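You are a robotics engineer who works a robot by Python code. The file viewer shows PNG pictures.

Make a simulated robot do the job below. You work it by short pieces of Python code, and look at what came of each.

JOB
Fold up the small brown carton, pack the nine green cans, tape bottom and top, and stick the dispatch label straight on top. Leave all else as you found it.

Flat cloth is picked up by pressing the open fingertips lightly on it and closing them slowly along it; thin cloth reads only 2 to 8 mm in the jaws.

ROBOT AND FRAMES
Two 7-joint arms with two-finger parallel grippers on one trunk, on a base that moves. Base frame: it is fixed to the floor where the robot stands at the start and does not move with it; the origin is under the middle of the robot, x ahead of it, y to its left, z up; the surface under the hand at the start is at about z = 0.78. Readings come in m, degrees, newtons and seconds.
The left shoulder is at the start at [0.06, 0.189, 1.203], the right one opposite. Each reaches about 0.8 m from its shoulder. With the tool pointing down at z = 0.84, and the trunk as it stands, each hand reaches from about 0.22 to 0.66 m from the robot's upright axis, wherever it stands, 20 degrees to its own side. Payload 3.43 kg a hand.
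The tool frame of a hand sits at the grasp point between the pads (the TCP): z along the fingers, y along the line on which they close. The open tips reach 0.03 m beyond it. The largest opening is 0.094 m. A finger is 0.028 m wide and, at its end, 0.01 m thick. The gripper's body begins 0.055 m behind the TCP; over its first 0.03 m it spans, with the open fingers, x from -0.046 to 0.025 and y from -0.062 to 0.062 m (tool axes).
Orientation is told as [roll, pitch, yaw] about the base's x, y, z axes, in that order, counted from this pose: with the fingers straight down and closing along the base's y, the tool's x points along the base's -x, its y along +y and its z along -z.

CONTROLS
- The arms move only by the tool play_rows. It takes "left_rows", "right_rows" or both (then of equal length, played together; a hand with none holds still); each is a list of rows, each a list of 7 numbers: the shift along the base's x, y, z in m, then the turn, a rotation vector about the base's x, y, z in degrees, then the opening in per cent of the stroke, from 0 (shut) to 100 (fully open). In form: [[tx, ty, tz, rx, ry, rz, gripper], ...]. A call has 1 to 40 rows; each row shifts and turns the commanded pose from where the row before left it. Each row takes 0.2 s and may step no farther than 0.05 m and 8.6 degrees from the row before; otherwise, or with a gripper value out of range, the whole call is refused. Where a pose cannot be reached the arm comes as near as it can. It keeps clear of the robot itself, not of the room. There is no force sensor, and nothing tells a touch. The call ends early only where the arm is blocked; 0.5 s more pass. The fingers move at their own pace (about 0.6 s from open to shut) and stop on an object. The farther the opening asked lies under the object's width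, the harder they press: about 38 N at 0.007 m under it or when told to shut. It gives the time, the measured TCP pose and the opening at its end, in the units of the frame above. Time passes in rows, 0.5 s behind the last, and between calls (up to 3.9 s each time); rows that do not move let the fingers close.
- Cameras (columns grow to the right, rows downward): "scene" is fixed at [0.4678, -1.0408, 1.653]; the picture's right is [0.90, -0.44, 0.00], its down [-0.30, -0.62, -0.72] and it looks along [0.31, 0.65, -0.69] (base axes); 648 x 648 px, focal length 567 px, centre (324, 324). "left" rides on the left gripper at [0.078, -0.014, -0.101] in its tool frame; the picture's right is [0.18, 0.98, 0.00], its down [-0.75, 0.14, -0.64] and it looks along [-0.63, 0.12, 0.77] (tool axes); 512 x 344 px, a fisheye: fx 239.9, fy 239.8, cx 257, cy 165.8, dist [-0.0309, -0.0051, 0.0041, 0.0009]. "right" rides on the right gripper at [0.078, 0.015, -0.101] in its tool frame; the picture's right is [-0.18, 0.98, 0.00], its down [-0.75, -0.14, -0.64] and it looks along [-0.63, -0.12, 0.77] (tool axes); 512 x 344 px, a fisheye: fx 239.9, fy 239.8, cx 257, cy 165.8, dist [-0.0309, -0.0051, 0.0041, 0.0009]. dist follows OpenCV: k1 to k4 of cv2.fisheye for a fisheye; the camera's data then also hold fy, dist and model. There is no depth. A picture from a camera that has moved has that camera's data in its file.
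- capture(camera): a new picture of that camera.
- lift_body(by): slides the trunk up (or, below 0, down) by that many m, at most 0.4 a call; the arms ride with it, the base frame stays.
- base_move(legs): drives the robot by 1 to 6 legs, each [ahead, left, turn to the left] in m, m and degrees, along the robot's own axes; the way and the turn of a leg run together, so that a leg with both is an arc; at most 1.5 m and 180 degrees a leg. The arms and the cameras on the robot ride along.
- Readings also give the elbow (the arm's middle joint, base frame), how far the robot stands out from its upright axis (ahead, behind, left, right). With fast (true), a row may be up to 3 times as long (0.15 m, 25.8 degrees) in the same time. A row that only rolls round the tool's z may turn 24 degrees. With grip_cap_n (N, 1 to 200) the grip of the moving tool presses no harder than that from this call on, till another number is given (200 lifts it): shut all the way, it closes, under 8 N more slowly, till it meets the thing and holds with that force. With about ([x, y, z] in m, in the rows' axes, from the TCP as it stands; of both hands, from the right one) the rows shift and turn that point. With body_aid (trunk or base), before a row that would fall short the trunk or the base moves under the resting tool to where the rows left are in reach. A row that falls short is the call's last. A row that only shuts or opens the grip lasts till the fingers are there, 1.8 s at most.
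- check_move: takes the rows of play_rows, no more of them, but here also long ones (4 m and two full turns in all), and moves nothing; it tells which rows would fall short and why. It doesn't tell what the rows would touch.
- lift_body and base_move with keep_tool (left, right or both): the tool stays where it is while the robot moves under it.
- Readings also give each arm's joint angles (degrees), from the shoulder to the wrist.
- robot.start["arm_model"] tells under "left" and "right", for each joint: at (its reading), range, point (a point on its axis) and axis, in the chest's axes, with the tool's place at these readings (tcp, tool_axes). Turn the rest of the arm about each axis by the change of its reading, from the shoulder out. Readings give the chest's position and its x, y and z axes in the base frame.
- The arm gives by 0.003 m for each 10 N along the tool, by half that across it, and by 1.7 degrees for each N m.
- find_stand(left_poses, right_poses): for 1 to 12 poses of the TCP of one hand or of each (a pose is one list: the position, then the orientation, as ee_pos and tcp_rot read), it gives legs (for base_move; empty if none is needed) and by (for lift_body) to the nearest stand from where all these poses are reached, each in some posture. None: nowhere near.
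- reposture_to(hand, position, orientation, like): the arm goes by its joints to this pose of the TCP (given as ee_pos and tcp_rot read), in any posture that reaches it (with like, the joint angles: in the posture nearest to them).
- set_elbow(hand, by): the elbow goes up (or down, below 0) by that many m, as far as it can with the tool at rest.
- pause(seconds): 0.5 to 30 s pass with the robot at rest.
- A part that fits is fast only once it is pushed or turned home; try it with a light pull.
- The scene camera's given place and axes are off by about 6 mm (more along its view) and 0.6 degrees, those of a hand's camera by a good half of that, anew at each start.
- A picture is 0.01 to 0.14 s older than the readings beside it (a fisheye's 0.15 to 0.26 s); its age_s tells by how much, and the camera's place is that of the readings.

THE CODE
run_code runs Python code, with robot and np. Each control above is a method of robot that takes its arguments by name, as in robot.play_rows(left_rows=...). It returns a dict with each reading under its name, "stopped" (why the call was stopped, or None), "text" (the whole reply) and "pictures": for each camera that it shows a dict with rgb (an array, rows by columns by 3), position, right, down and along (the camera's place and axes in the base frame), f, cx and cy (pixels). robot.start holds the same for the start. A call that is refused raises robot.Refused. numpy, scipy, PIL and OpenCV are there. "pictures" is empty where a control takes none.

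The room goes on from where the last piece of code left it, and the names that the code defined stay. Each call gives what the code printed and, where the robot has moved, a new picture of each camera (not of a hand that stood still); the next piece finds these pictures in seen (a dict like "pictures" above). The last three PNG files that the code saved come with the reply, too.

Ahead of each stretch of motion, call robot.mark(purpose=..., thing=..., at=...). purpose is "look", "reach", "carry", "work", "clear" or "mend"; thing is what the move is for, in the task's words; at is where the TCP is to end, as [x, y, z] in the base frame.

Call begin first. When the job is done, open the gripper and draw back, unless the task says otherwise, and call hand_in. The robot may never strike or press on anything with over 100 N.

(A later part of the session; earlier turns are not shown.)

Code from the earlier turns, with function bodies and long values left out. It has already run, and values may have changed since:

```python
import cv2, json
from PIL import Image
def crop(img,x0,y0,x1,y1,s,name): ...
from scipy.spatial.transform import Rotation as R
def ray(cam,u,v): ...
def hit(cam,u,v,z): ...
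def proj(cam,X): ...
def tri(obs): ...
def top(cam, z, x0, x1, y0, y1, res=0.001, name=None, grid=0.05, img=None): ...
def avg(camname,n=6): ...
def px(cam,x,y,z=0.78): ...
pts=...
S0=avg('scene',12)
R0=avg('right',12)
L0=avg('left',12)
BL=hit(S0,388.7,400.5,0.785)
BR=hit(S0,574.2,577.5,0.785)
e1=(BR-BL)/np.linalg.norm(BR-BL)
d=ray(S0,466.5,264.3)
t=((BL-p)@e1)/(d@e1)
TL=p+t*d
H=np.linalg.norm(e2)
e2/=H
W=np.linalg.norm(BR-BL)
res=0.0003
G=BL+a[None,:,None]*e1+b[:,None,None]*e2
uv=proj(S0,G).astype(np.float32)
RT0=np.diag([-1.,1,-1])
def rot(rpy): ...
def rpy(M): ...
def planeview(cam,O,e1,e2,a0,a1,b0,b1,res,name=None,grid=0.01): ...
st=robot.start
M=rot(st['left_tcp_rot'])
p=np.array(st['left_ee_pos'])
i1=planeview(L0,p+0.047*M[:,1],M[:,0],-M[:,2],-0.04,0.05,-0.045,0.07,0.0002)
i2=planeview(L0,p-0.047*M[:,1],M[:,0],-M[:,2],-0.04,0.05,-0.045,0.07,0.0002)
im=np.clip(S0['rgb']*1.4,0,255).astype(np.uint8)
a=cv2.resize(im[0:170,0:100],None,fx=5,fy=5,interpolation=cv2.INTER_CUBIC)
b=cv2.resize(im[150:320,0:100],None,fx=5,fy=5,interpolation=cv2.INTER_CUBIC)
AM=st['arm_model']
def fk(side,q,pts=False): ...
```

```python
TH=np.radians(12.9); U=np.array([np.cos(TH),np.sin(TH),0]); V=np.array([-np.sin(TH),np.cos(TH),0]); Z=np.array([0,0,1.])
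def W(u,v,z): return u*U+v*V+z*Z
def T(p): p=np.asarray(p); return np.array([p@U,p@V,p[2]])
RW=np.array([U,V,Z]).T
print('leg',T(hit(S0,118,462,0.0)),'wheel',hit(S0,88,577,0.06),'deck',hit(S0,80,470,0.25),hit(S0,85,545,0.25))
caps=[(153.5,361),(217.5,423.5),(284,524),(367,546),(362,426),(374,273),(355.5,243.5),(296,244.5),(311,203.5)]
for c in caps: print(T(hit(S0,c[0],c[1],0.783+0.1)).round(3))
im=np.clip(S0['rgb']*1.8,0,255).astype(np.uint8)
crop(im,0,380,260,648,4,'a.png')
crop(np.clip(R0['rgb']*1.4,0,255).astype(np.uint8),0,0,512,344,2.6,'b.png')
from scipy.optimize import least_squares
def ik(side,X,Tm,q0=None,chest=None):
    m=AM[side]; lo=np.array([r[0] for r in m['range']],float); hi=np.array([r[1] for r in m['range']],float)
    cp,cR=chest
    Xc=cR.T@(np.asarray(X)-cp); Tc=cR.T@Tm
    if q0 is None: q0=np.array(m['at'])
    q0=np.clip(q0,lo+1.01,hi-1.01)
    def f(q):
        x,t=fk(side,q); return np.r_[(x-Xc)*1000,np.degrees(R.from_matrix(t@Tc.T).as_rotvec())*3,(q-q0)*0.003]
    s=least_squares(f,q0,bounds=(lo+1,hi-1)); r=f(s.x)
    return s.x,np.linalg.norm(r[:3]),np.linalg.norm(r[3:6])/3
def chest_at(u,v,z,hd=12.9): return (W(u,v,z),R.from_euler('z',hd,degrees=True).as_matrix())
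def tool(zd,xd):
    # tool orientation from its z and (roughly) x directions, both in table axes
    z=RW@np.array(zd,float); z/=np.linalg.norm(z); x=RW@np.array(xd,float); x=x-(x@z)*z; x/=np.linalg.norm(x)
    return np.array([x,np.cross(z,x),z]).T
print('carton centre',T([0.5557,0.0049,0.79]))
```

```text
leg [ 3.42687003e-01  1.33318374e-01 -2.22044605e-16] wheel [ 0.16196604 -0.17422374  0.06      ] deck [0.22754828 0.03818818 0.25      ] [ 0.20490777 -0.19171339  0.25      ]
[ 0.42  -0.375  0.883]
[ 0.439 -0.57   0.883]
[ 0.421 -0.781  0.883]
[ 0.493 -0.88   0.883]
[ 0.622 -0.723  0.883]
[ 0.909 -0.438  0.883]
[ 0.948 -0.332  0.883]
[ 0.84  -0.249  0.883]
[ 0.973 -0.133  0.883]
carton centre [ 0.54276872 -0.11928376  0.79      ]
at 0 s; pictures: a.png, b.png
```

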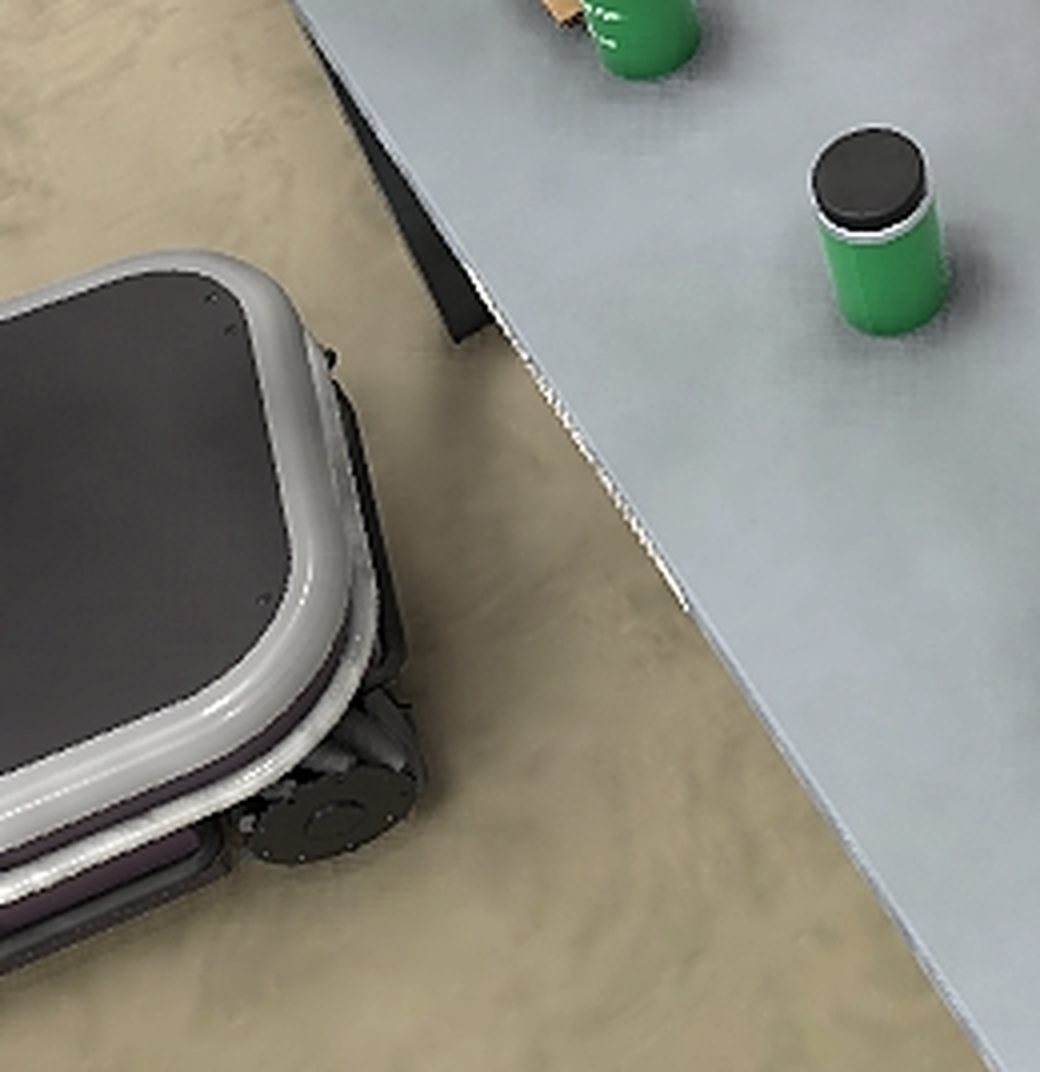

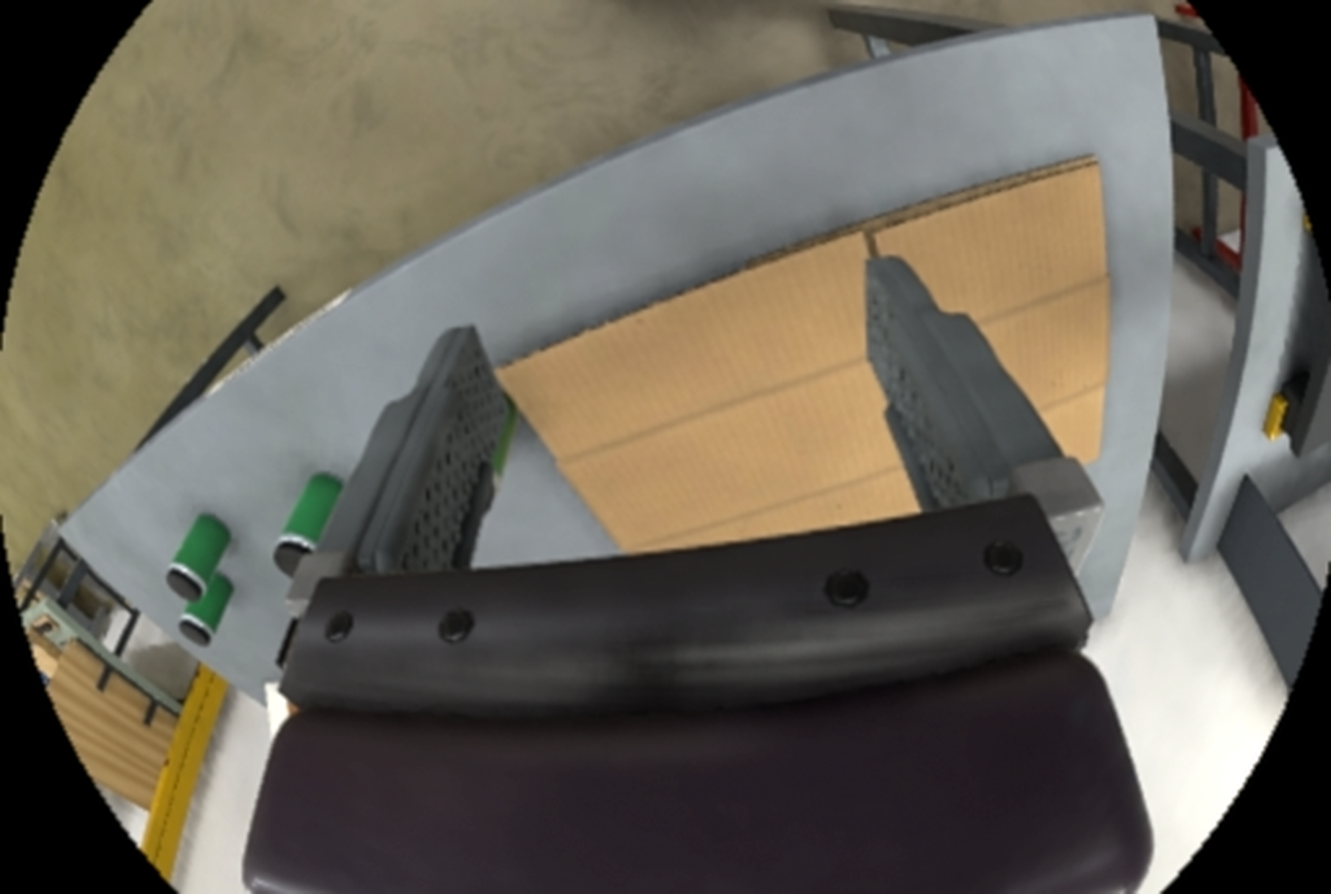

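```python
def s_(a): return np.sin(np.radians(a))
def c_(a): return np.cos(np.radians(a))
def rep(side,ch,poses,q0=None):
    q=q0
    for nm,p,Tm in poses:
        q,e1,e2=ik(side,W(*p),Tm,q,ch); print(' ',side,nm,q.round(0),round(e1,1),round(e2,1))
    return q
for bu,bz in [(0.05,1.2),(0.0,1.2)]:
    ch=chest_at(bu,-0.119,bz); print(bu,bz)
    rep('left',ch,[('stop',(0.543,0.116,0.812),tool((0,0,-1),(0,1,0))),('lean',(0.543,0.13,0.815),tool((0,-s_(35),-c_(35)),(0,1,0))),
      ('mid',(0.36,0.13,0.92),tool((1,0,-1),(-1,0,-1))),
      ('pinch',(0.43,0.1,0.89),tool((c_(20),0,-s_(20)),(0,0,-1))),('pinch0',(0.43,0.1,0.89),tool((1,0,0),(0,0,-1))),('up',(0.5,0.03,1.06),tool((0,0,-1),(-1,0,0))),('up20',(0.5,0.03,1.06),tool((-s_(20),0,-c_(20)),(-1,0,0)))])
    rep('right',ch,[('push',(0.543,-0.355,0.812),tool((0,0,-1),(0,-1,0))),('end',(0.543,-0.17,0.96),tool((0,-s_(30),-c_(30)),(0,-1,0))),
      ('mid',(0.36,-0.2,0.92),tool((1,0,-1),(-1,0,-1))),
      ('pinch',(0.43,-0.159,0.89),tool((c_(20),0,-s_(20)),(0,0,-1))),('pinch0',(0.43,-0.159,0.89),tool((1,0,0),(0,0,-1))),('up',(0.5,-0.229,1.06),tool((0,0,-1),(-1,0,0))),('up20',(0.5,-0.229,1.06),tool((-s_(20),0,-c_(20)),(-1,0,0)))])
    rep('left',ch,[('c%d'%a,(0.5,-0.119+0.16,0.9),tool((0,-s_(a),-c_(a)),(-1,0,0))) for a in (0,30,60,90)]+[('r%d'%a,(0.5,-0.119+0.16,0.95),tool((0,-1,0),(-c_(a),0,s_(a)))) for a in (0,60,120,180)])
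```

```text
0.05 1.2
  left stop [  6.  67.  13.  79.   0.  21. -96.] 0.0 0.0
  left lean [  22.   76.   13.   63.   43.   51. -147.] 0.0 0.0
  left mid [  34.  -16.   94.  103.  139.   42. -171.] 10.1 7.7
  left pinch [  18.    5.   94.   83.  155.   54. -171.] 23.8 20.1
  left pinch0 [  19.    5.   94.   81.  152.   54. -171.] 42.9 36.7
  left up [ -11.   37.  -12.  120.  163.  -33. -155.] 4.4 9.9
  left up20 [ -12.   46.  -12.  104.  163.  -59. -160.] 9.6 19.1
  right push [  6.  65.  17.  76.  -0.  22. -96.] 0.0 0.0
  right end [-29.  66. -12.  90. -32.  54. -39.] 3.6 3.1
  right mid [-46.  39.  42. 130.  33. -70.  23.] 0.0 0.0
  right pinch [-49.  60.  41. 106.  45. -88.  20.] 0.0 0.0
  right pinch0 [ -52.   73.   42.   92.   55. -106.   22.] 0.0 0.0
  right up [-11.  28.   9. 102.  -0.  41.  12.] 0.0 0.0
  right up20 [-10.  45. -12. 105.   4.  54.   7.] 10.9 8.1
  left c0 [-4. 46. 17. 97.  0. 19.  4.] 0.0 0.0
  left c30 [ 11.  44.  32.  84.  52.  39. -57.] 0.0 0.0
  left c60 [ 19.  74. -12. 107.  68.  54. -80.] 6.7 10.1
  left c90 [ 19.  75. -12. 112.  76.  54. -86.] 17.3 38.3
  left r0 [ 19.  66. -12. 118.  76.  54. -84.] 18.4 39.0
  left r60 [ 19.  66. -12. 118.  76.  54. -24.] 18.4 39.0
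  left r120 [ 19.  66. -12. 118.  76.  54.  36.] 18.4 39.0
  left r180 [ 19.  66. -12. 118.  76.  54.  96.] 18.4 39.0
0.0 1.2
  left stop [  6.  75.   7.  67.   0.  32. -96.] 0.0 0.0
  left lean [  20.   93.  -12.   64.   41.   54. -139.] 2.8 2.4
  left mid [  25.  -11.   94.   94.  148.   40. -171.] 4.8 4.9
  left pinch [  13.   12.   94.   71.  160.   54. -171.] 17.7 15.3
  left pinch0 [  14.   13.   94.   68.  159.   54. -171.] 37.7 31.8
  left up [ -10.   43.  -12.  107.  163.  -39. -157.] 4.6 11.4
  left up20 [ -11.   54.  -12.   88.  163.  -68. -163.] 8.6 20.0
  right push [  5.  74.  10.  64.  -0.  32. -95.] 0.0 0.0
  right end [-26.  69. -12.  80. -32.  54. -44.] 8.2 7.1
  right mid [-35.  40.  36. 127.  26. -65.  14.] 0.0 0.0
  right pinch [-40.  61.  35. 104.  37. -86.  13.] 0.0 0.0
  right pinch0 [ -42.   74.   37.   90.   44. -105.   14.] 0.0 0.0
  right up [-10.  37.   5.  91.  -0.  47.  10.] 0.0 0.0
  right up20 [ -9.  49. -12.  97.   4.  54.   7.] 16.1 12.6
  left c0 [-4. 54. 12. 87.  0. 28.  4.] 0.0 0.0
  left c30 [ 10.  55.  20.  78.  46.  43. -48.] 0.0 0.0
  left c60 [ 16.  76. -12.  98.  68.  54. -72.] 8.8 12.8
  left c90 [ 16.  76. -12. 103.  78.  54. -79.] 17.5 39.9
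  left r0 [ 16.  68. -12. 109.  78.  54. -76.] 18.7 40.5
  left r60 [ 16.  68. -12. 109.  78.  54. -16.] 18.7 40.5
  left r120 [ 16.  68. -12. 109.  78.  54.  44.] 18.7 40.5
  left r180 [ 16.  68. -12. 109.  78.  54. 104.] 18.7 40.5
at 0 s; pictures: none, as the robot has not moved
```

```python
from scipy.interpolate import PchipInterpolator
from scipy.spatial.transform import Slerp
CMD={}; LAST={}
def sync(r,sides=('left','right')):
    for s in sides:
        g=CMD[s][2] if s in CMD else 100.
        CMD[s]=[T(r[s+'_ee_pos']),rot(r[s+'_tcp_rot']),g]
def meas(s,r=None):
    r=r or LAST['r']; return T(r[s+'_ee_pos']),rot(r[s+'_tcp_rot'])
def status(r,sides=('left','right')):
    LAST['r']=r
    if r.get('stopped'): print('STOPPED:',r['stopped'])
    for s in sides:
        p,Mm=meas(s,r); e=(p-CMD[s][0])*1000; er=T(np.degrees(R.from_matrix(Mm@CMD[s][1].T).as_rotvec()))
        print(s,'uvz',p.round(4),'err mm',e.round(1),'deg',er.round(1),'w %.4f'%r[s+'_gripper_width'],'q',np.round(r[s+'_joint angles']).astype(int).tolist())
    b=r['robot x, y, heading']; print('t',r['time'],'base',T([b[0],b[1],0])[:2].round(3),b[2],'chest z',r['chest position'][2])
def plan(left=None,right=None,v=0.04,w=7.5,ease=True,n=None,start=None):
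    start=start or CMD
    hands={s:wp for s,wp in (('left',left),('right',right)) if wp}
    full={}
    for s,wp in hands.items():
        cur=[np.array(start[s][0],float),start[s][1],start[s][2]]; L=[cur]
        for x in wp:
            x=list(x)+[None]*(3-len(x))
            cur=[np.array(x[0],float) if x[0] is not None else cur[0], x[1] if x[1] is not None else cur[1], x[2] if x[2] is not None else cur[2]]; L.append(cur)
        full[s]=L
    K=len(next(iter(full.values()))); assert all(len(L)==K for L in full.values())
    c=[0]
    for k in range(1,K):
        d=1e-3
        for L in full.values():
            d=max(d,np.linalg.norm(L[k][0]-L[k-1][0])/v,np.degrees(R.from_matrix(L[k][1]@L[k-1][1].T).magnitude())/w,abs(L[k][2]-L[k-1][2])/40)
        c.append(c[-1]+d)
    c=np.array(c); N=n or max(1,int(np.ceil(c[-1]+(1 if ease and c[-1]>1.5 else 0))))
    while True:
        wt=np.ones(N)
        if ease and N>=3: wt[0]=wt[-1]=0.5
        ts=np.r_[0,np.cumsum(wt)]/wt.sum()*c[-1]; ts[-1]=c[-1]; ts=np.minimum(ts,c[-1])
        out={}; ok=True; poses={}
        for s,L in full.items():
            Pp=PchipInterpolator(c,np.array([x[0] for x in L]))(ts); Rr=Slerp(c,R.from_matrix([x[1] for x in L]))(ts); G=np.interp(ts,c,[x[2] for x in L])
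            rows=[]
            for i in range(1,N+1):
                dp=RW@(Pp[i]-Pp[i-1]); dr=np.degrees((Rr[i]*Rr[i-1].inv()).as_rotvec())
                if np.linalg.norm(dp)>0.0495 or np.linalg.norm(dr)>8.5: ok=False
                rows.append([float(x) for x in np.r_[dp,dr,np.clip(G[i],0,100)]])
            out[s+'_rows']=rows; poses[s]=[[Pp[i],Rr[i].as_matrix(),float(np.clip(G[i],0,100))] for i in range(1,N+1)]
        if ok: break
        N+=1
    return out,poses
def check(left=None,right=None,**k):
    rows,_=plan(left,right,**k); n=len(next(iter(rows.values())))
    if n>40: rows,_=plan(left,right,**{**k}); rows={a:b[:40] for a,b in rows.items()}; print('only first 40 of',n)
    r=robot.check_move(**rows); print(n,'rows:',r['text']); return r
def go(left=None,right=None,hold=0,extra={},**k):
    rows,poses=plan(left,right,**k)
    for s in poses:
        for i in range(hold): rows[s+'_rows'].append([0,0,0,0,0,0,poses[s][-1][2]]); poses[s].append(poses[s][-1])
    n=len(next(iter(rows.values())))
    for i in range(0,n,40):
        r=robot.play_rows(**{a:b[i:i+40] for a,b in rows.items()},**extra)
        j=min(i+40,n)-1
        for s in poses: CMD[s]=list(poses[s][j])
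        if r.get('stopped'): print(r['text'][:700]); break
    status(r,list(poses)); return r
def mark(purpose,thing,at): robot.mark(purpose=purpose,thing=thing,at=[float(x) for x in W(*at)])
def drive(u,v,hd=12.9,**k):
    b=LAST['r']['robot x, y, heading']; d=(W(u,v,0)-[b[0],b[1],0]); dh=hd-b[2]
    a=R.from_euler('z',-(b[2]+dh/2),degrees=True).apply(d); h=np.radians(dh)/2
    if abs(h)>1e-4: a=a*h/np.sin(h)
    r=robot.base_move(legs=[[float(a[0]),float(a[1]),float(dh)]],**k); return r
sync(st); LAST['r']=st
mark('reach','small brown carton',(0.543,0.135,0.86))
r=drive(0.065,-0.119); sync(r); status(r)
Lo=tool((0,0,-1),(0,1,0)); Ro=tool((0,0,-1),(0,-1,0))
lw=[((0.543,0.135,0.86),Lo,65)]; rw=[((0.543,-0.37,0.87),Ro,65)]
check(lw,rw)
```

```text
left uvz [0.5328 0.2148 1.071 ] err mm [0. 0. 0.] deg [0. 0. 0.] w 0.0939 q [19, 32, 6, 96, 0, 46, -19]
right uvz [ 0.4054 -0.2091  1.0296] err mm [0. 0. 0.] deg [0. 0. 0.] w 0.0939 q [-19, 11, 24, 121, 0, 24, 19]
t 1.9 base [ 0.071 -0.117] 12.9 chest z 1.2029
14 rows: every row is in reach
at 2 s; pictures: scene, right, left
```

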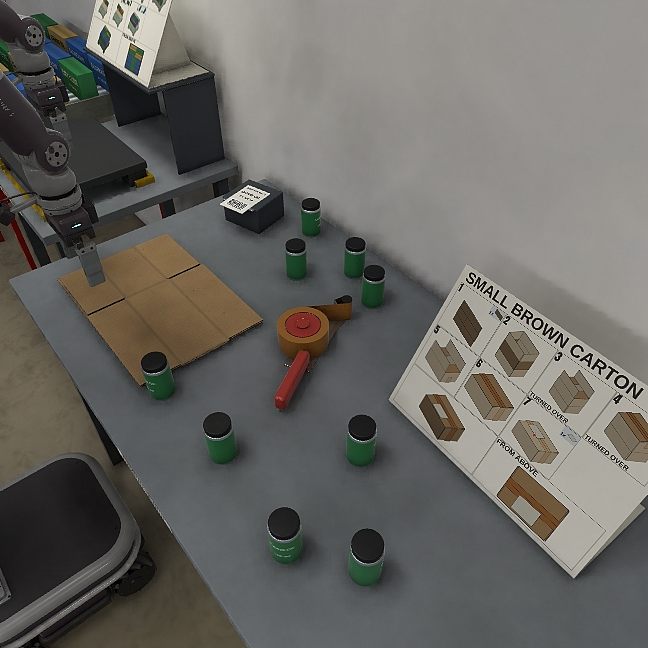

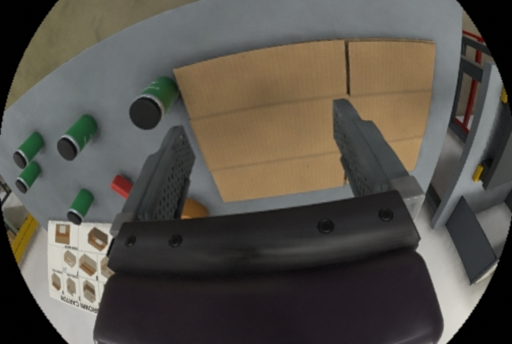

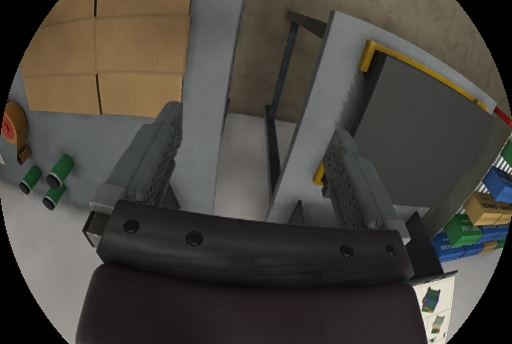

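```python
L1=avg('left',4); R1=avg('right',4); S1=avg('scene',4)
r=go(lw,rw)
L2=avg('left',4); R2=avg('right',4); S2=avg('scene',4)
def tv(cam,z,u0,u1,v0,v1,res=0.0005,name=None,grid=0.02):
    # top view in table axes; the labels along the top are -v, those at the side u (mm)
    return planeview(cam,z*Z,-V,U,-v1,-v0,u0,u1,res,name,grid)
Image.fromarray(np.hstack([tv(L2,0.786,0.37,0.72,-0.12,0.2),tv(L1,0.786,0.37,0.72,-0.12,0.2)])).save('a.png')
Image.fromarray(np.hstack([tv(R2,0.795,0.37,0.72,-0.44,-0.12),tv(R1,0.795,0.37,0.72,-0.44,-0.12)])).save('b.png')
```

```text
left uvz [0.5423 0.1355 0.8614] err mm [-0.7  0.5  1.4] deg [ 0.   0.1 -0. ] w 0.0609 q [8, 55, 17, 88, 0, 20, -99]
right uvz [ 0.5428 -0.3698  0.8722] err mm [-0.2  0.2  2.2] deg [ 0.1 -0.  -0.1] w 0.0609 q [9, 50, 23, 85, 0, 22, -100]
t 6.3 base [ 0.071 -0.117] 12.9 chest z 1.2017
at 6 s; pictures: scene, right, left, a.png, b.png
```

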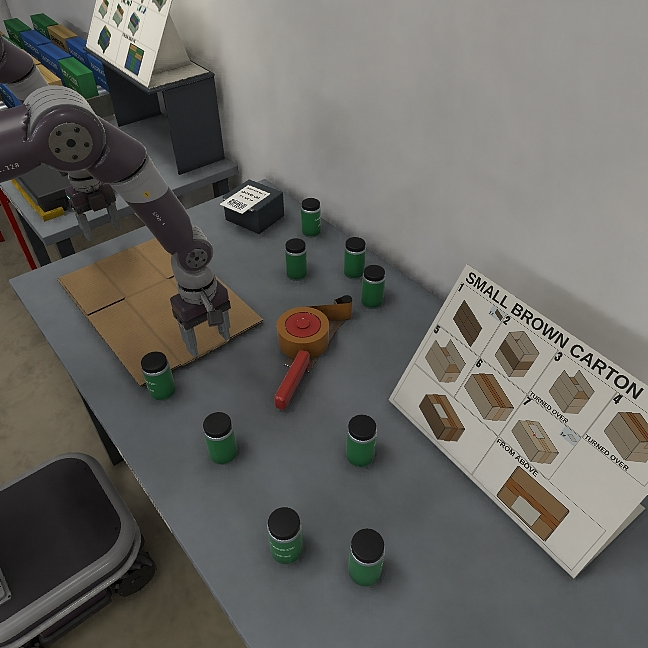

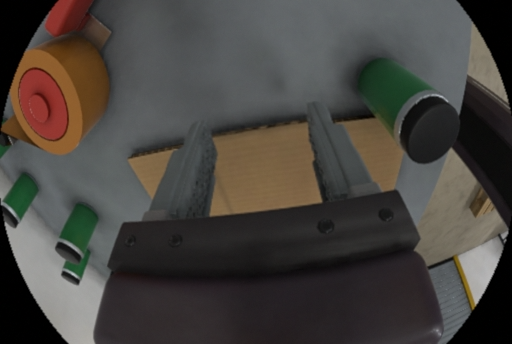

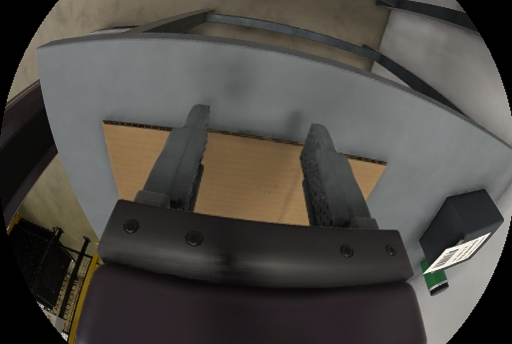

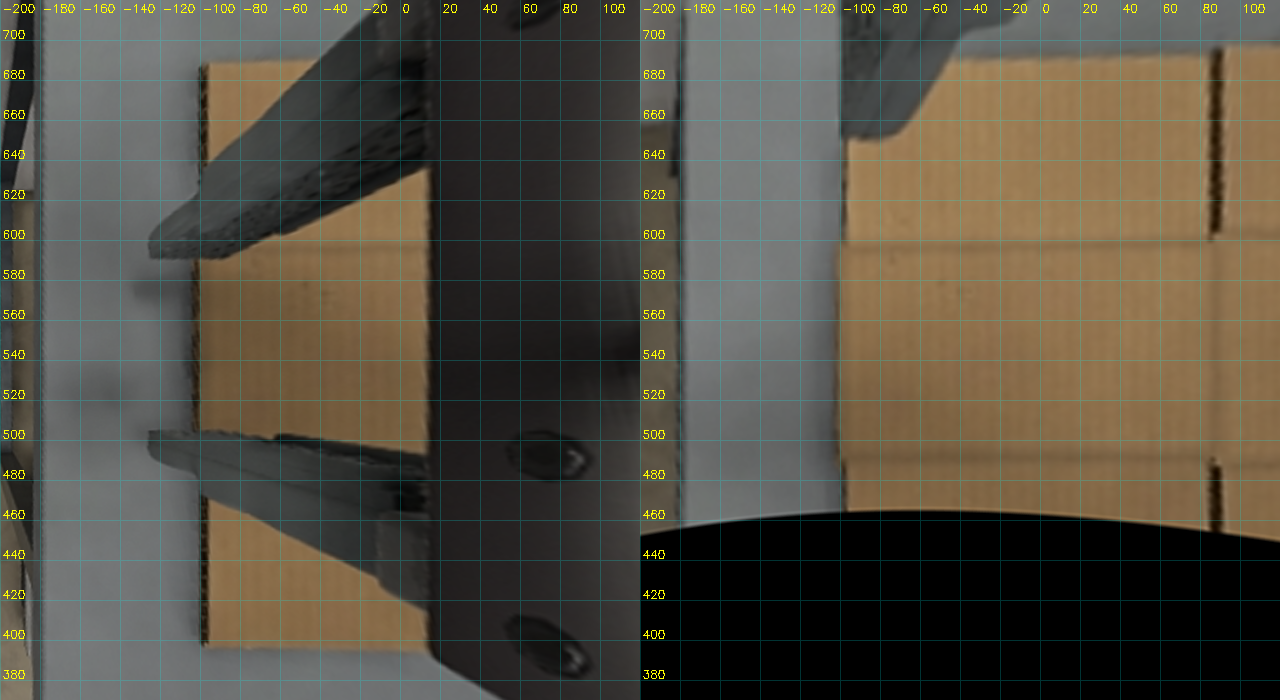

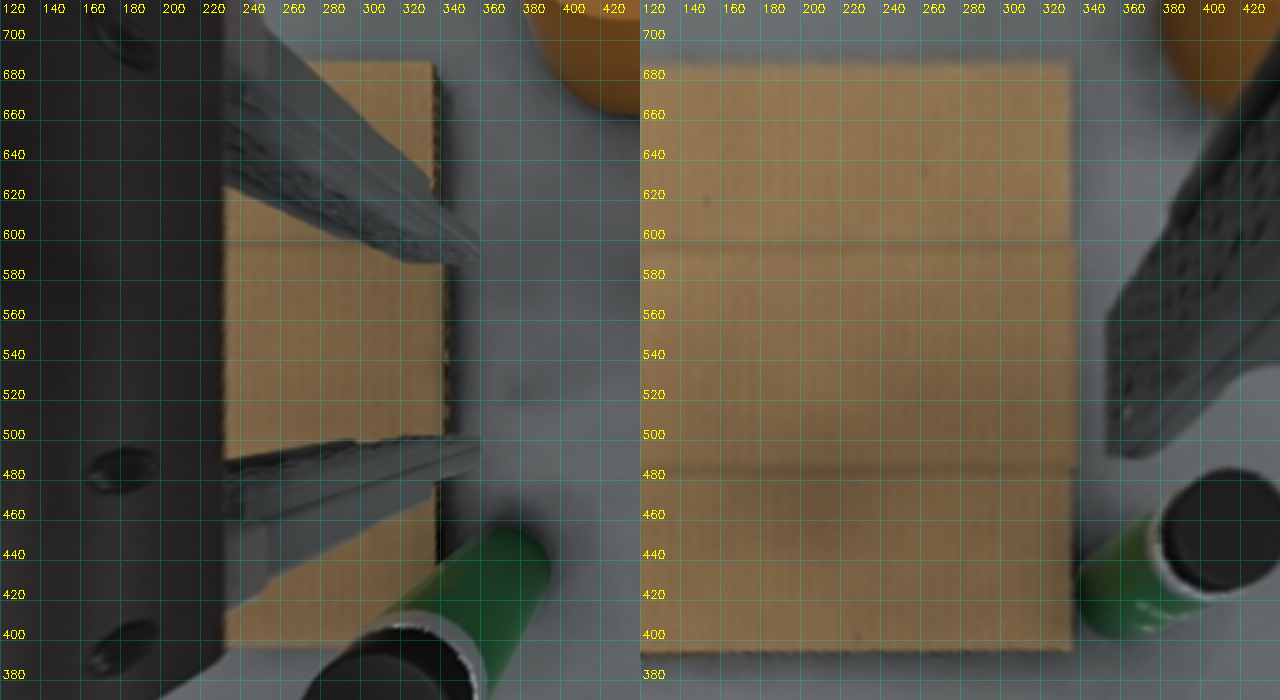

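```python
mark('reach','small brown carton',(0.544,-0.355,0.812))
r=go([((0.544,0.121,0.825),Lo),((0.544,0.1155,0.8085),Lo)],[((0.544,-0.363,0.83),Ro),((0.544,-0.357,0.8115),Ro)],v=0.02)
Wd=0.181
def P2(th): return np.array([0.544,-0.159-Wd*c_(th),0.783+Wd*s_(th)])
def Rpush(th,lean=0,inn=0.0,dep=0.014):
    Tm=tool((0,-s_(lean),-c_(lean)),(0,-1,0)); x=T(Tm[:,0]); z=T(Tm[:,2])
    return (P2(th)+x*(0.014-inn)-z*(0.03-dep),Tm)
mark('work','small brown carton',Rpush(25)[0])
r=go([((0.544,0.1135,0.8085),Lo)]*4,[Rpush(4,0,0.004),Rpush(10,0,0.004),Rpush(17,0,0.003),Rpush(25,0,0.002)],v=0.012)
```

```text
left uvz [0.5422 0.1169 0.8091] err mm [-1.8  1.4  0.6] deg [ 0.   0.1 -0. ] w 0.0608 q [6, 63, 18, 82, 0, 16, -96]
right uvz [ 0.5423 -0.3572  0.8115] err mm [-1.7 -0.2  0. ] deg [ 0.1 -0.  -0.1] w 0.0609 q [8, 60, 24, 78, 0, 18, -98]
t 7.7 base [ 0.071 -0.117] 12.9 chest z 1.2018
left uvz [0.543  0.1185 0.8116] err mm [-1.   5.   3.1] deg [1.  0.  0.2] w 0.0613 q [6, 63, 18, 82, -3, 17, -93]
right uvz [ 0.5434 -0.341   0.8792] err mm [-0.6 -6.   3.7] deg [-1.1 -0.1  0.1] w 0.0610 q [5, 49, 24, 86, -3, 22, -92]
t 9.6 base [ 0.071 -0.117] 12.9 chest z 1.2024
at 10 s; pictures: scene, right, left
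```

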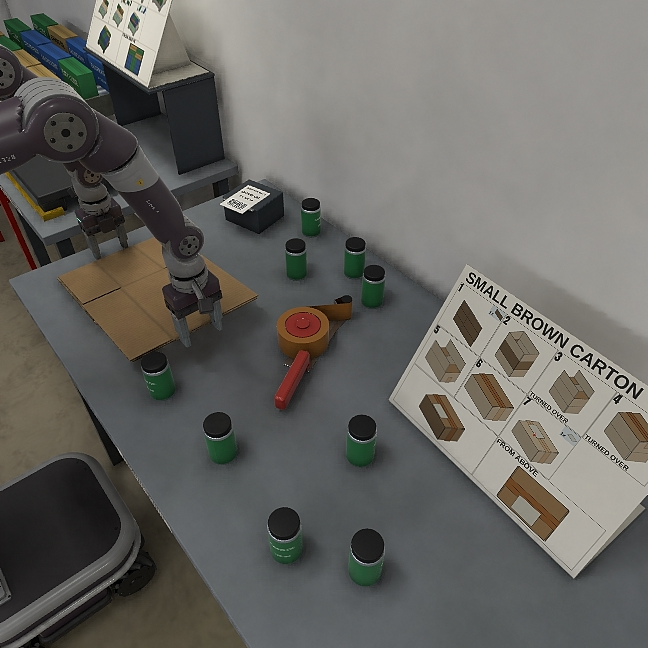

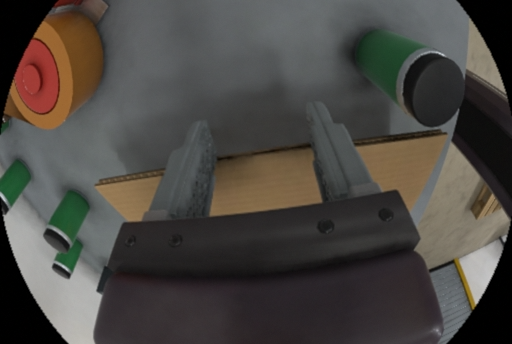

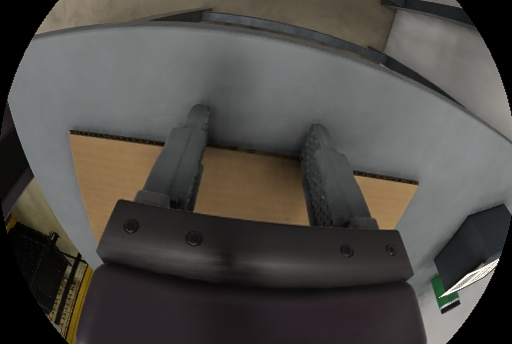

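```python
S3=avg('scene',6); L3=avg('left',4); R3=avg('right',4)
def zoom(cam,x0,y0,x1,y1,s,name=None,g=10,gain=1.3,pts=None,segs=None):
    im=cv2.resize(np.clip(cam['rgb'][y0:y1,x0:x1]*float(gain),0,255).astype(np.uint8),None,fx=s,fy=s,interpolation=cv2.INTER_CUBIC).copy()
    f=lambda uv:(int(round((uv[0]-x0+0.5)*s)),int(round((uv[1]-y0+0.5)*s)))
    if g:
        for x in range(int(np.ceil(x0/g)*g),x1,g):
            c=f((x,0))[0]; cv2.line(im,(c,0),(c,6),(0,255,255),1); cv2.putText(im,str(x),(c+1,16),0,0.36,(255,255,0),1)
            for y in range(int(np.ceil(y0/g)*g),y1,g): cv2.circle(im,f((x,y)),1,(0,255,255),-1)
        for y in range(int(np.ceil(y0/g)*g),y1,g):
            c=f((0,y))[1]; cv2.line(im,(0,c),(6,c),(0,255,255),1); cv2.putText(im,str(y),(8,c+4),0,0.36,(255,255,0),1)
    for p in (pts if pts is not None else []): cv2.drawMarker(im,f(proj(cam,W(*p))),(255,0,255),cv2.MARKER_CROSS,9,1)
    for a,b in (segs or []):
        q=[f(proj(cam,W(*(np.array(a)*(1-t)+np.array(b)*t)))) for t in np.linspace(0,1,12)]
        cv2.polylines(im,[np.int32(q)],False,(255,0,255),1,cv2.LINE_AA)
    if name: Image.fromarray(im).save(name)
    return im
KP=[(0.690,0.096,0.786),(0.397,0.096,0.786),(0.689,-0.336,0.795),(0.395,-0.336,0.795),(0.598,-0.081,0.795),(0.490,-0.081,0.795),(0.396,-0.081,0.795),(0.69,-0.081,0.795)]
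def tips(s,r):
    p,Mm=meas(s,r); w=r[s+'_gripper_width']/2+0.003
    return [p+T(Mm@np.array([a,b,0.03])) for a in (-0.014,0.014) for b in (-w,w)]
zoom(S0,45,225,275,400,6,'a.png',pts=KP)
zoom(S3,45,205,275,380,6,'b.png',pts=tips('left',r)+tips('right',r))
```

```text
at 10 s; pictures: a.png, b.png
```

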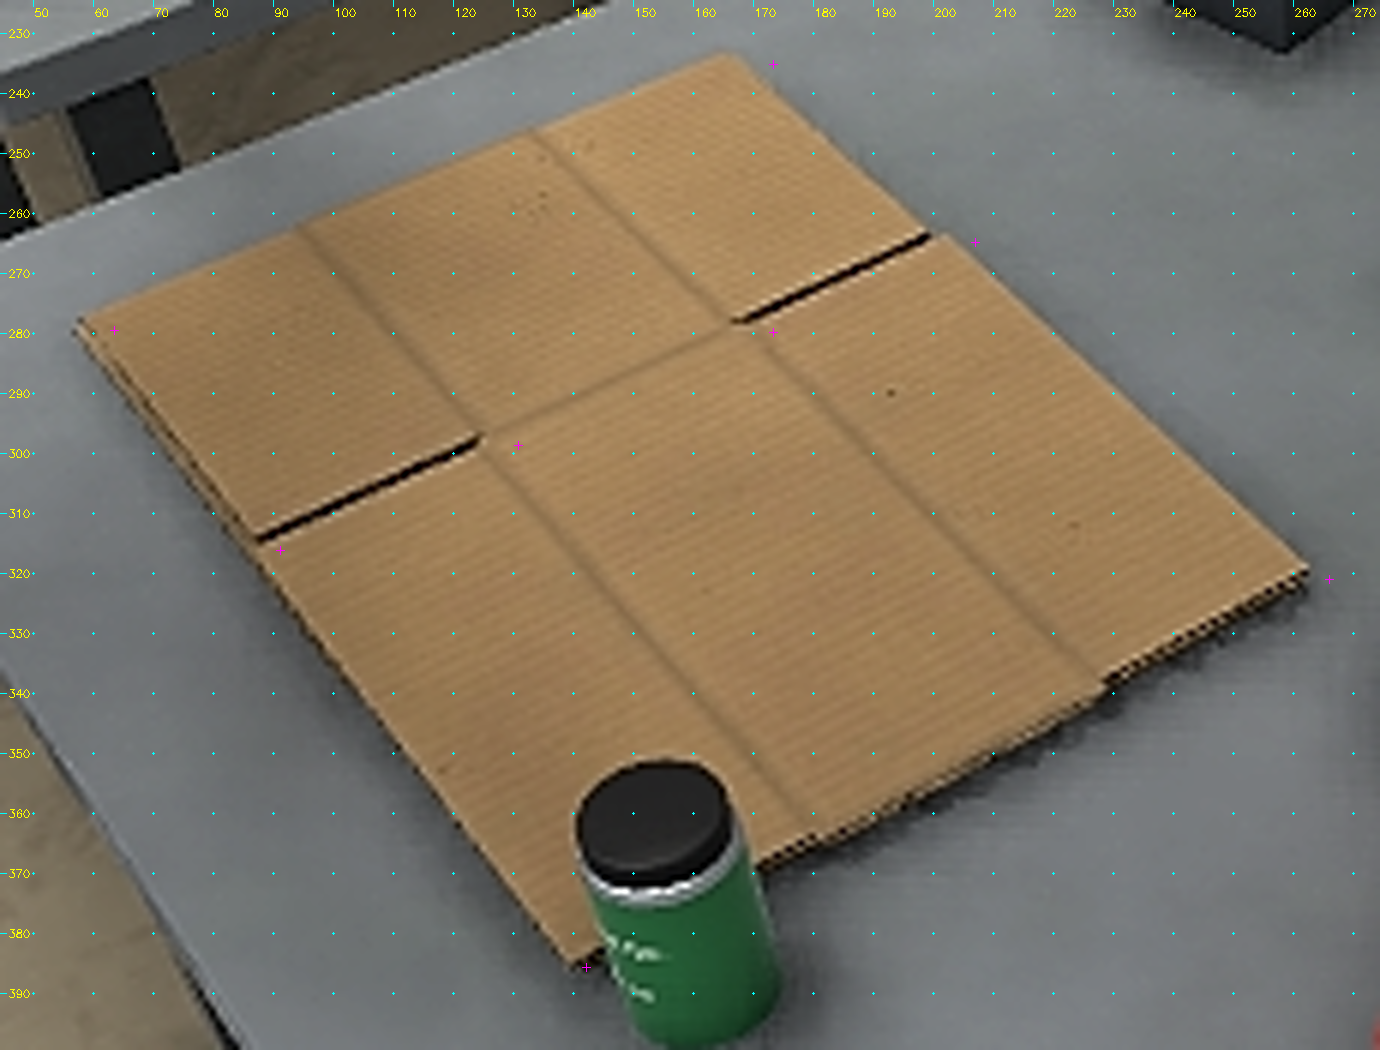

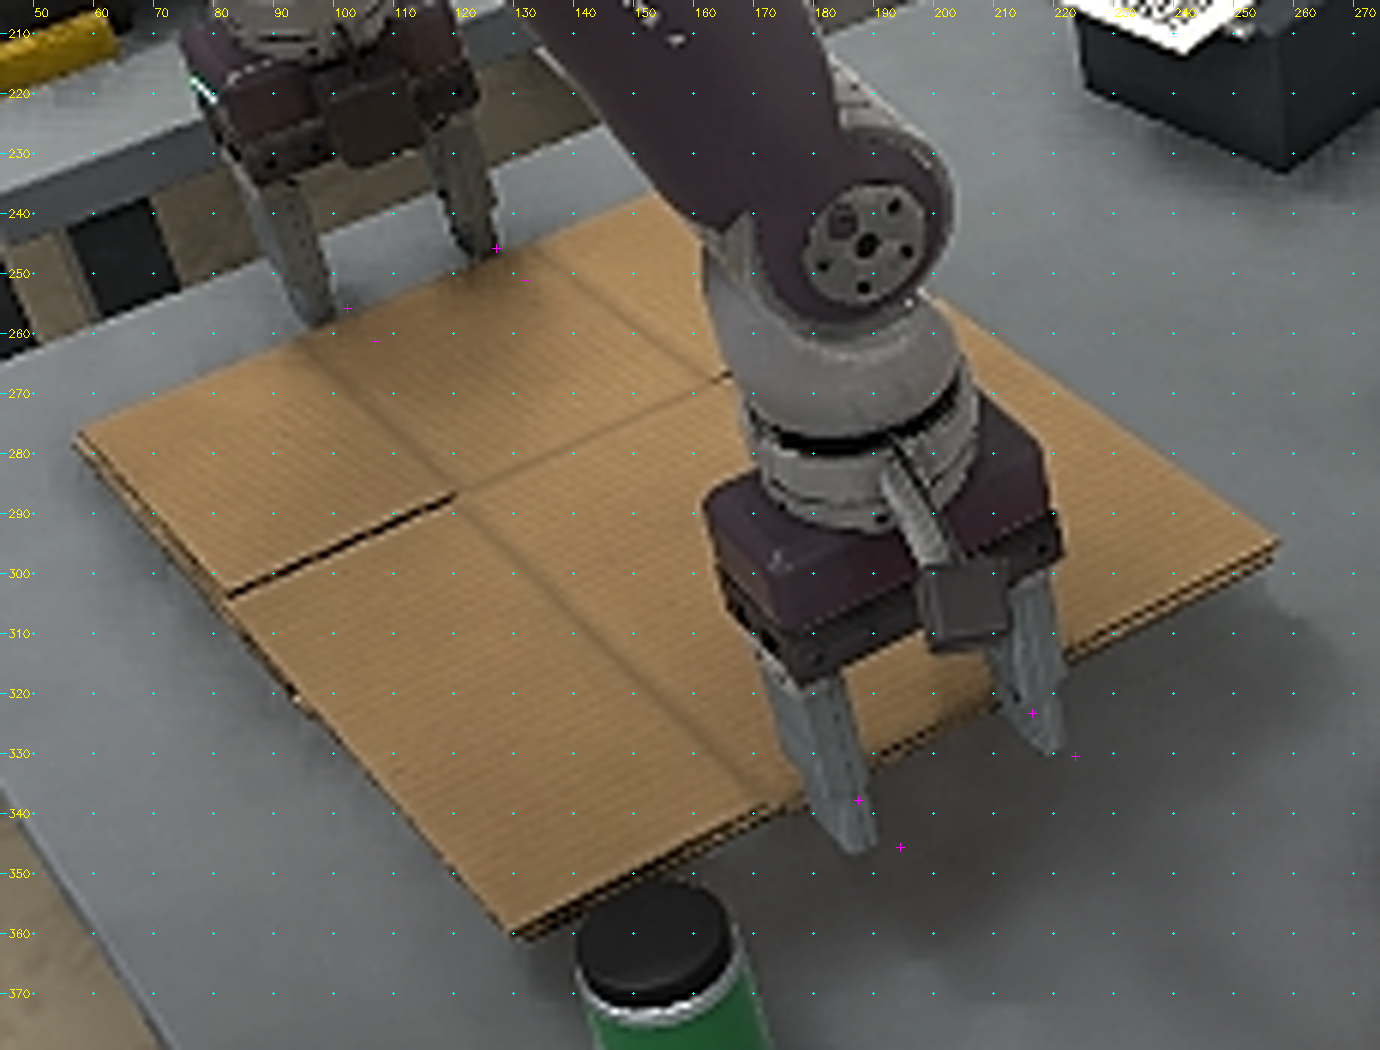

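```python
obs=[((0.690,0.096,0.786),(166.3,233.0)),((0.397,0.096,0.786),(57.3,277.3)),((0.689,-0.336,0.793),(262.5,318.8)),((0.395,-0.336,0.793),(139,385)),((0.598,-0.081,0.793),(167,278.3)),((0.490,-0.081,0.793),(125,297.3)),((0.396,-0.081,0.793),(87,314.8)),((0.69,-0.081,0.793),(200.3,263.2))]
SRAW={k:S0[k] for k in ('position','right','down','along')}
def adj(x,base=SRAW):
    Rm=R.from_rotvec(np.radians(x[3:])); return {'position':base['position']+x[:3]/1000,**{k:Rm.apply(base[k]) for k in ('right','down','along')}}
def calib(obs):
    def f(x):
        c={**S0,**adj(x)}; return np.r_[np.concatenate([(proj(c,W(*p))-q)/0.7 for p,q in obs]),x[:3]/7,x[3:]/0.5]
    s=least_squares(f,np.zeros(6)); print('scene fix',s.x.round(2),'res px',(f(s.x)[:-6]*0.7).round(1)); return adj(s.x)
SFIX=calib(obs)
def scene(n=4): return {**avg('scene',n),**SFIX}
for c in (S0,S1,S2,S3): c.update(SFIX)
a=zoom(L3,150,90,370,190,6,gain=1.5); b=zoom(R3,150,90,370,190,6,gain=1.5)
Image.fromarray(np.vstack([a,b])).save('a.png')
p,Mm=meas('left'); p=W(*p)
i1=planeview(L3,p+0.014*Mm[:,0],Mm[:,1],-Mm[:,2],-0.06,0.06,-0.04,0.03,0.0001,grid=0.005)
Image.fromarray(np.clip(i1*1.6,0,255).astype(np.uint8)).save('b.png')
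print(robot.capture(camera='left')['text'][:600])
```

```text
scene fix [-6.51  1.21  3.2  -0.44  0.02 -0.9 ] res px [ 0.6 -0.3 -0.3  0.7 -1.1 -0.1 -0.6 -0.5  0.9 -0.1  0.5  0.1 -1.1  0.6
  1.2 -0.3]
taken
at 10 s; pictures: a.png, b.png
```

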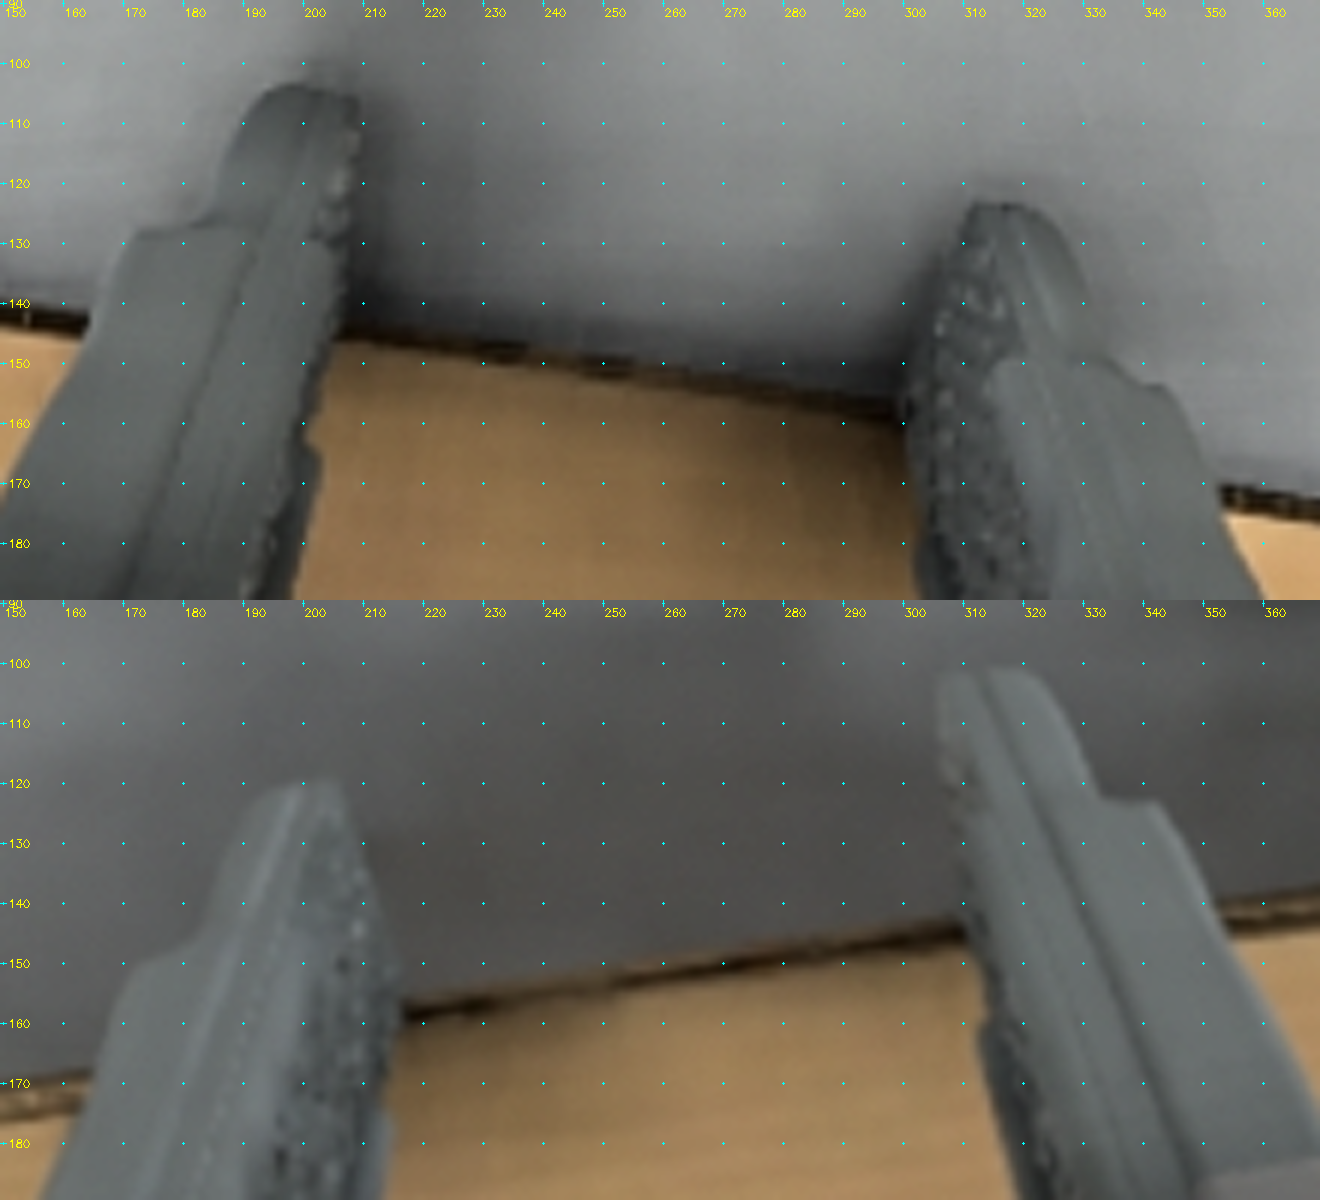

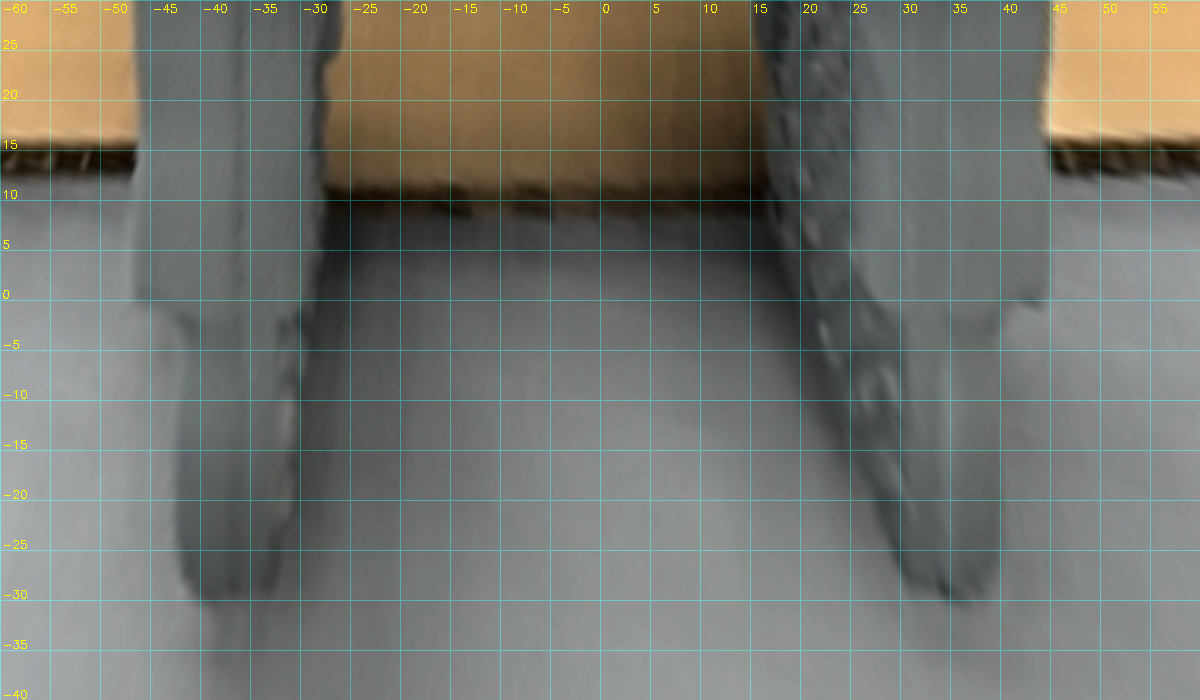

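```python
def Lstop(lean,vface=0.100,press=0.003,zt=0.779):
    Tm=tool((0,-s_(lean),-c_(lean)),(0,1,0)); x=T(Tm[:,0]); z=T(Tm[:,2])
    corner=np.array([0.544,vface,zt+0.028*s_(lean)-press])
    return (corner+x*0.014-z*0.03,Tm)
def Rc(v,z,lean,dep=0.011):
    Tm=tool((0,-s_(lean),-c_(lean)),(0,-1,0)); x=T(Tm[:,0]); zz=T(Tm[:,2])
    return (np.array([0.544,v,z])+x*0.014-zz*(0.03-dep),Tm)
mark('mend','small brown carton',Rc(-0.343,0.792,12)[0])
r=go([((0.544,0.1145,0.8085),Lo),((0.544,0.118,0.8085),Lo),Lstop(3,0.105,0.0),Lstop(3,0.103,0.004)],
     [((0.544,-0.3475,0.845),Ro),((0.544,-0.357,0.816),Ro),Rc(-0.346,0.794,8),Rc(-0.345,0.793,12)],v=0.02)
L4=avg('left',4); R4=avg('right',4)
Image.fromarray(np.hstack([tv(L4,0.786,0.37,0.72,0.03,0.18),tv(R4,0.793,0.37,0.72,-0.42,-0.27)])).save('a.png')
```

```text
left uvz [0.5432 0.1188 0.812 ] err mm [-0.8  0.3  6.3] deg [ 0.2 -0.1  0.1] w 0.0611 q [8, 63, 18, 81, 9, 18, -106]
right uvz [ 0.5424 -0.356   0.8156] err mm [-1.6 -1.2  1.1] deg [ 0.3 -0.  -0.3] w 0.0610 q [2, 57, 30, 74, -34, 22, -59]
t 11.3 base [ 0.071 -0.117] 12.9 chest z 1.2027
at 11 s; pictures: scene, right, left, a.png
```

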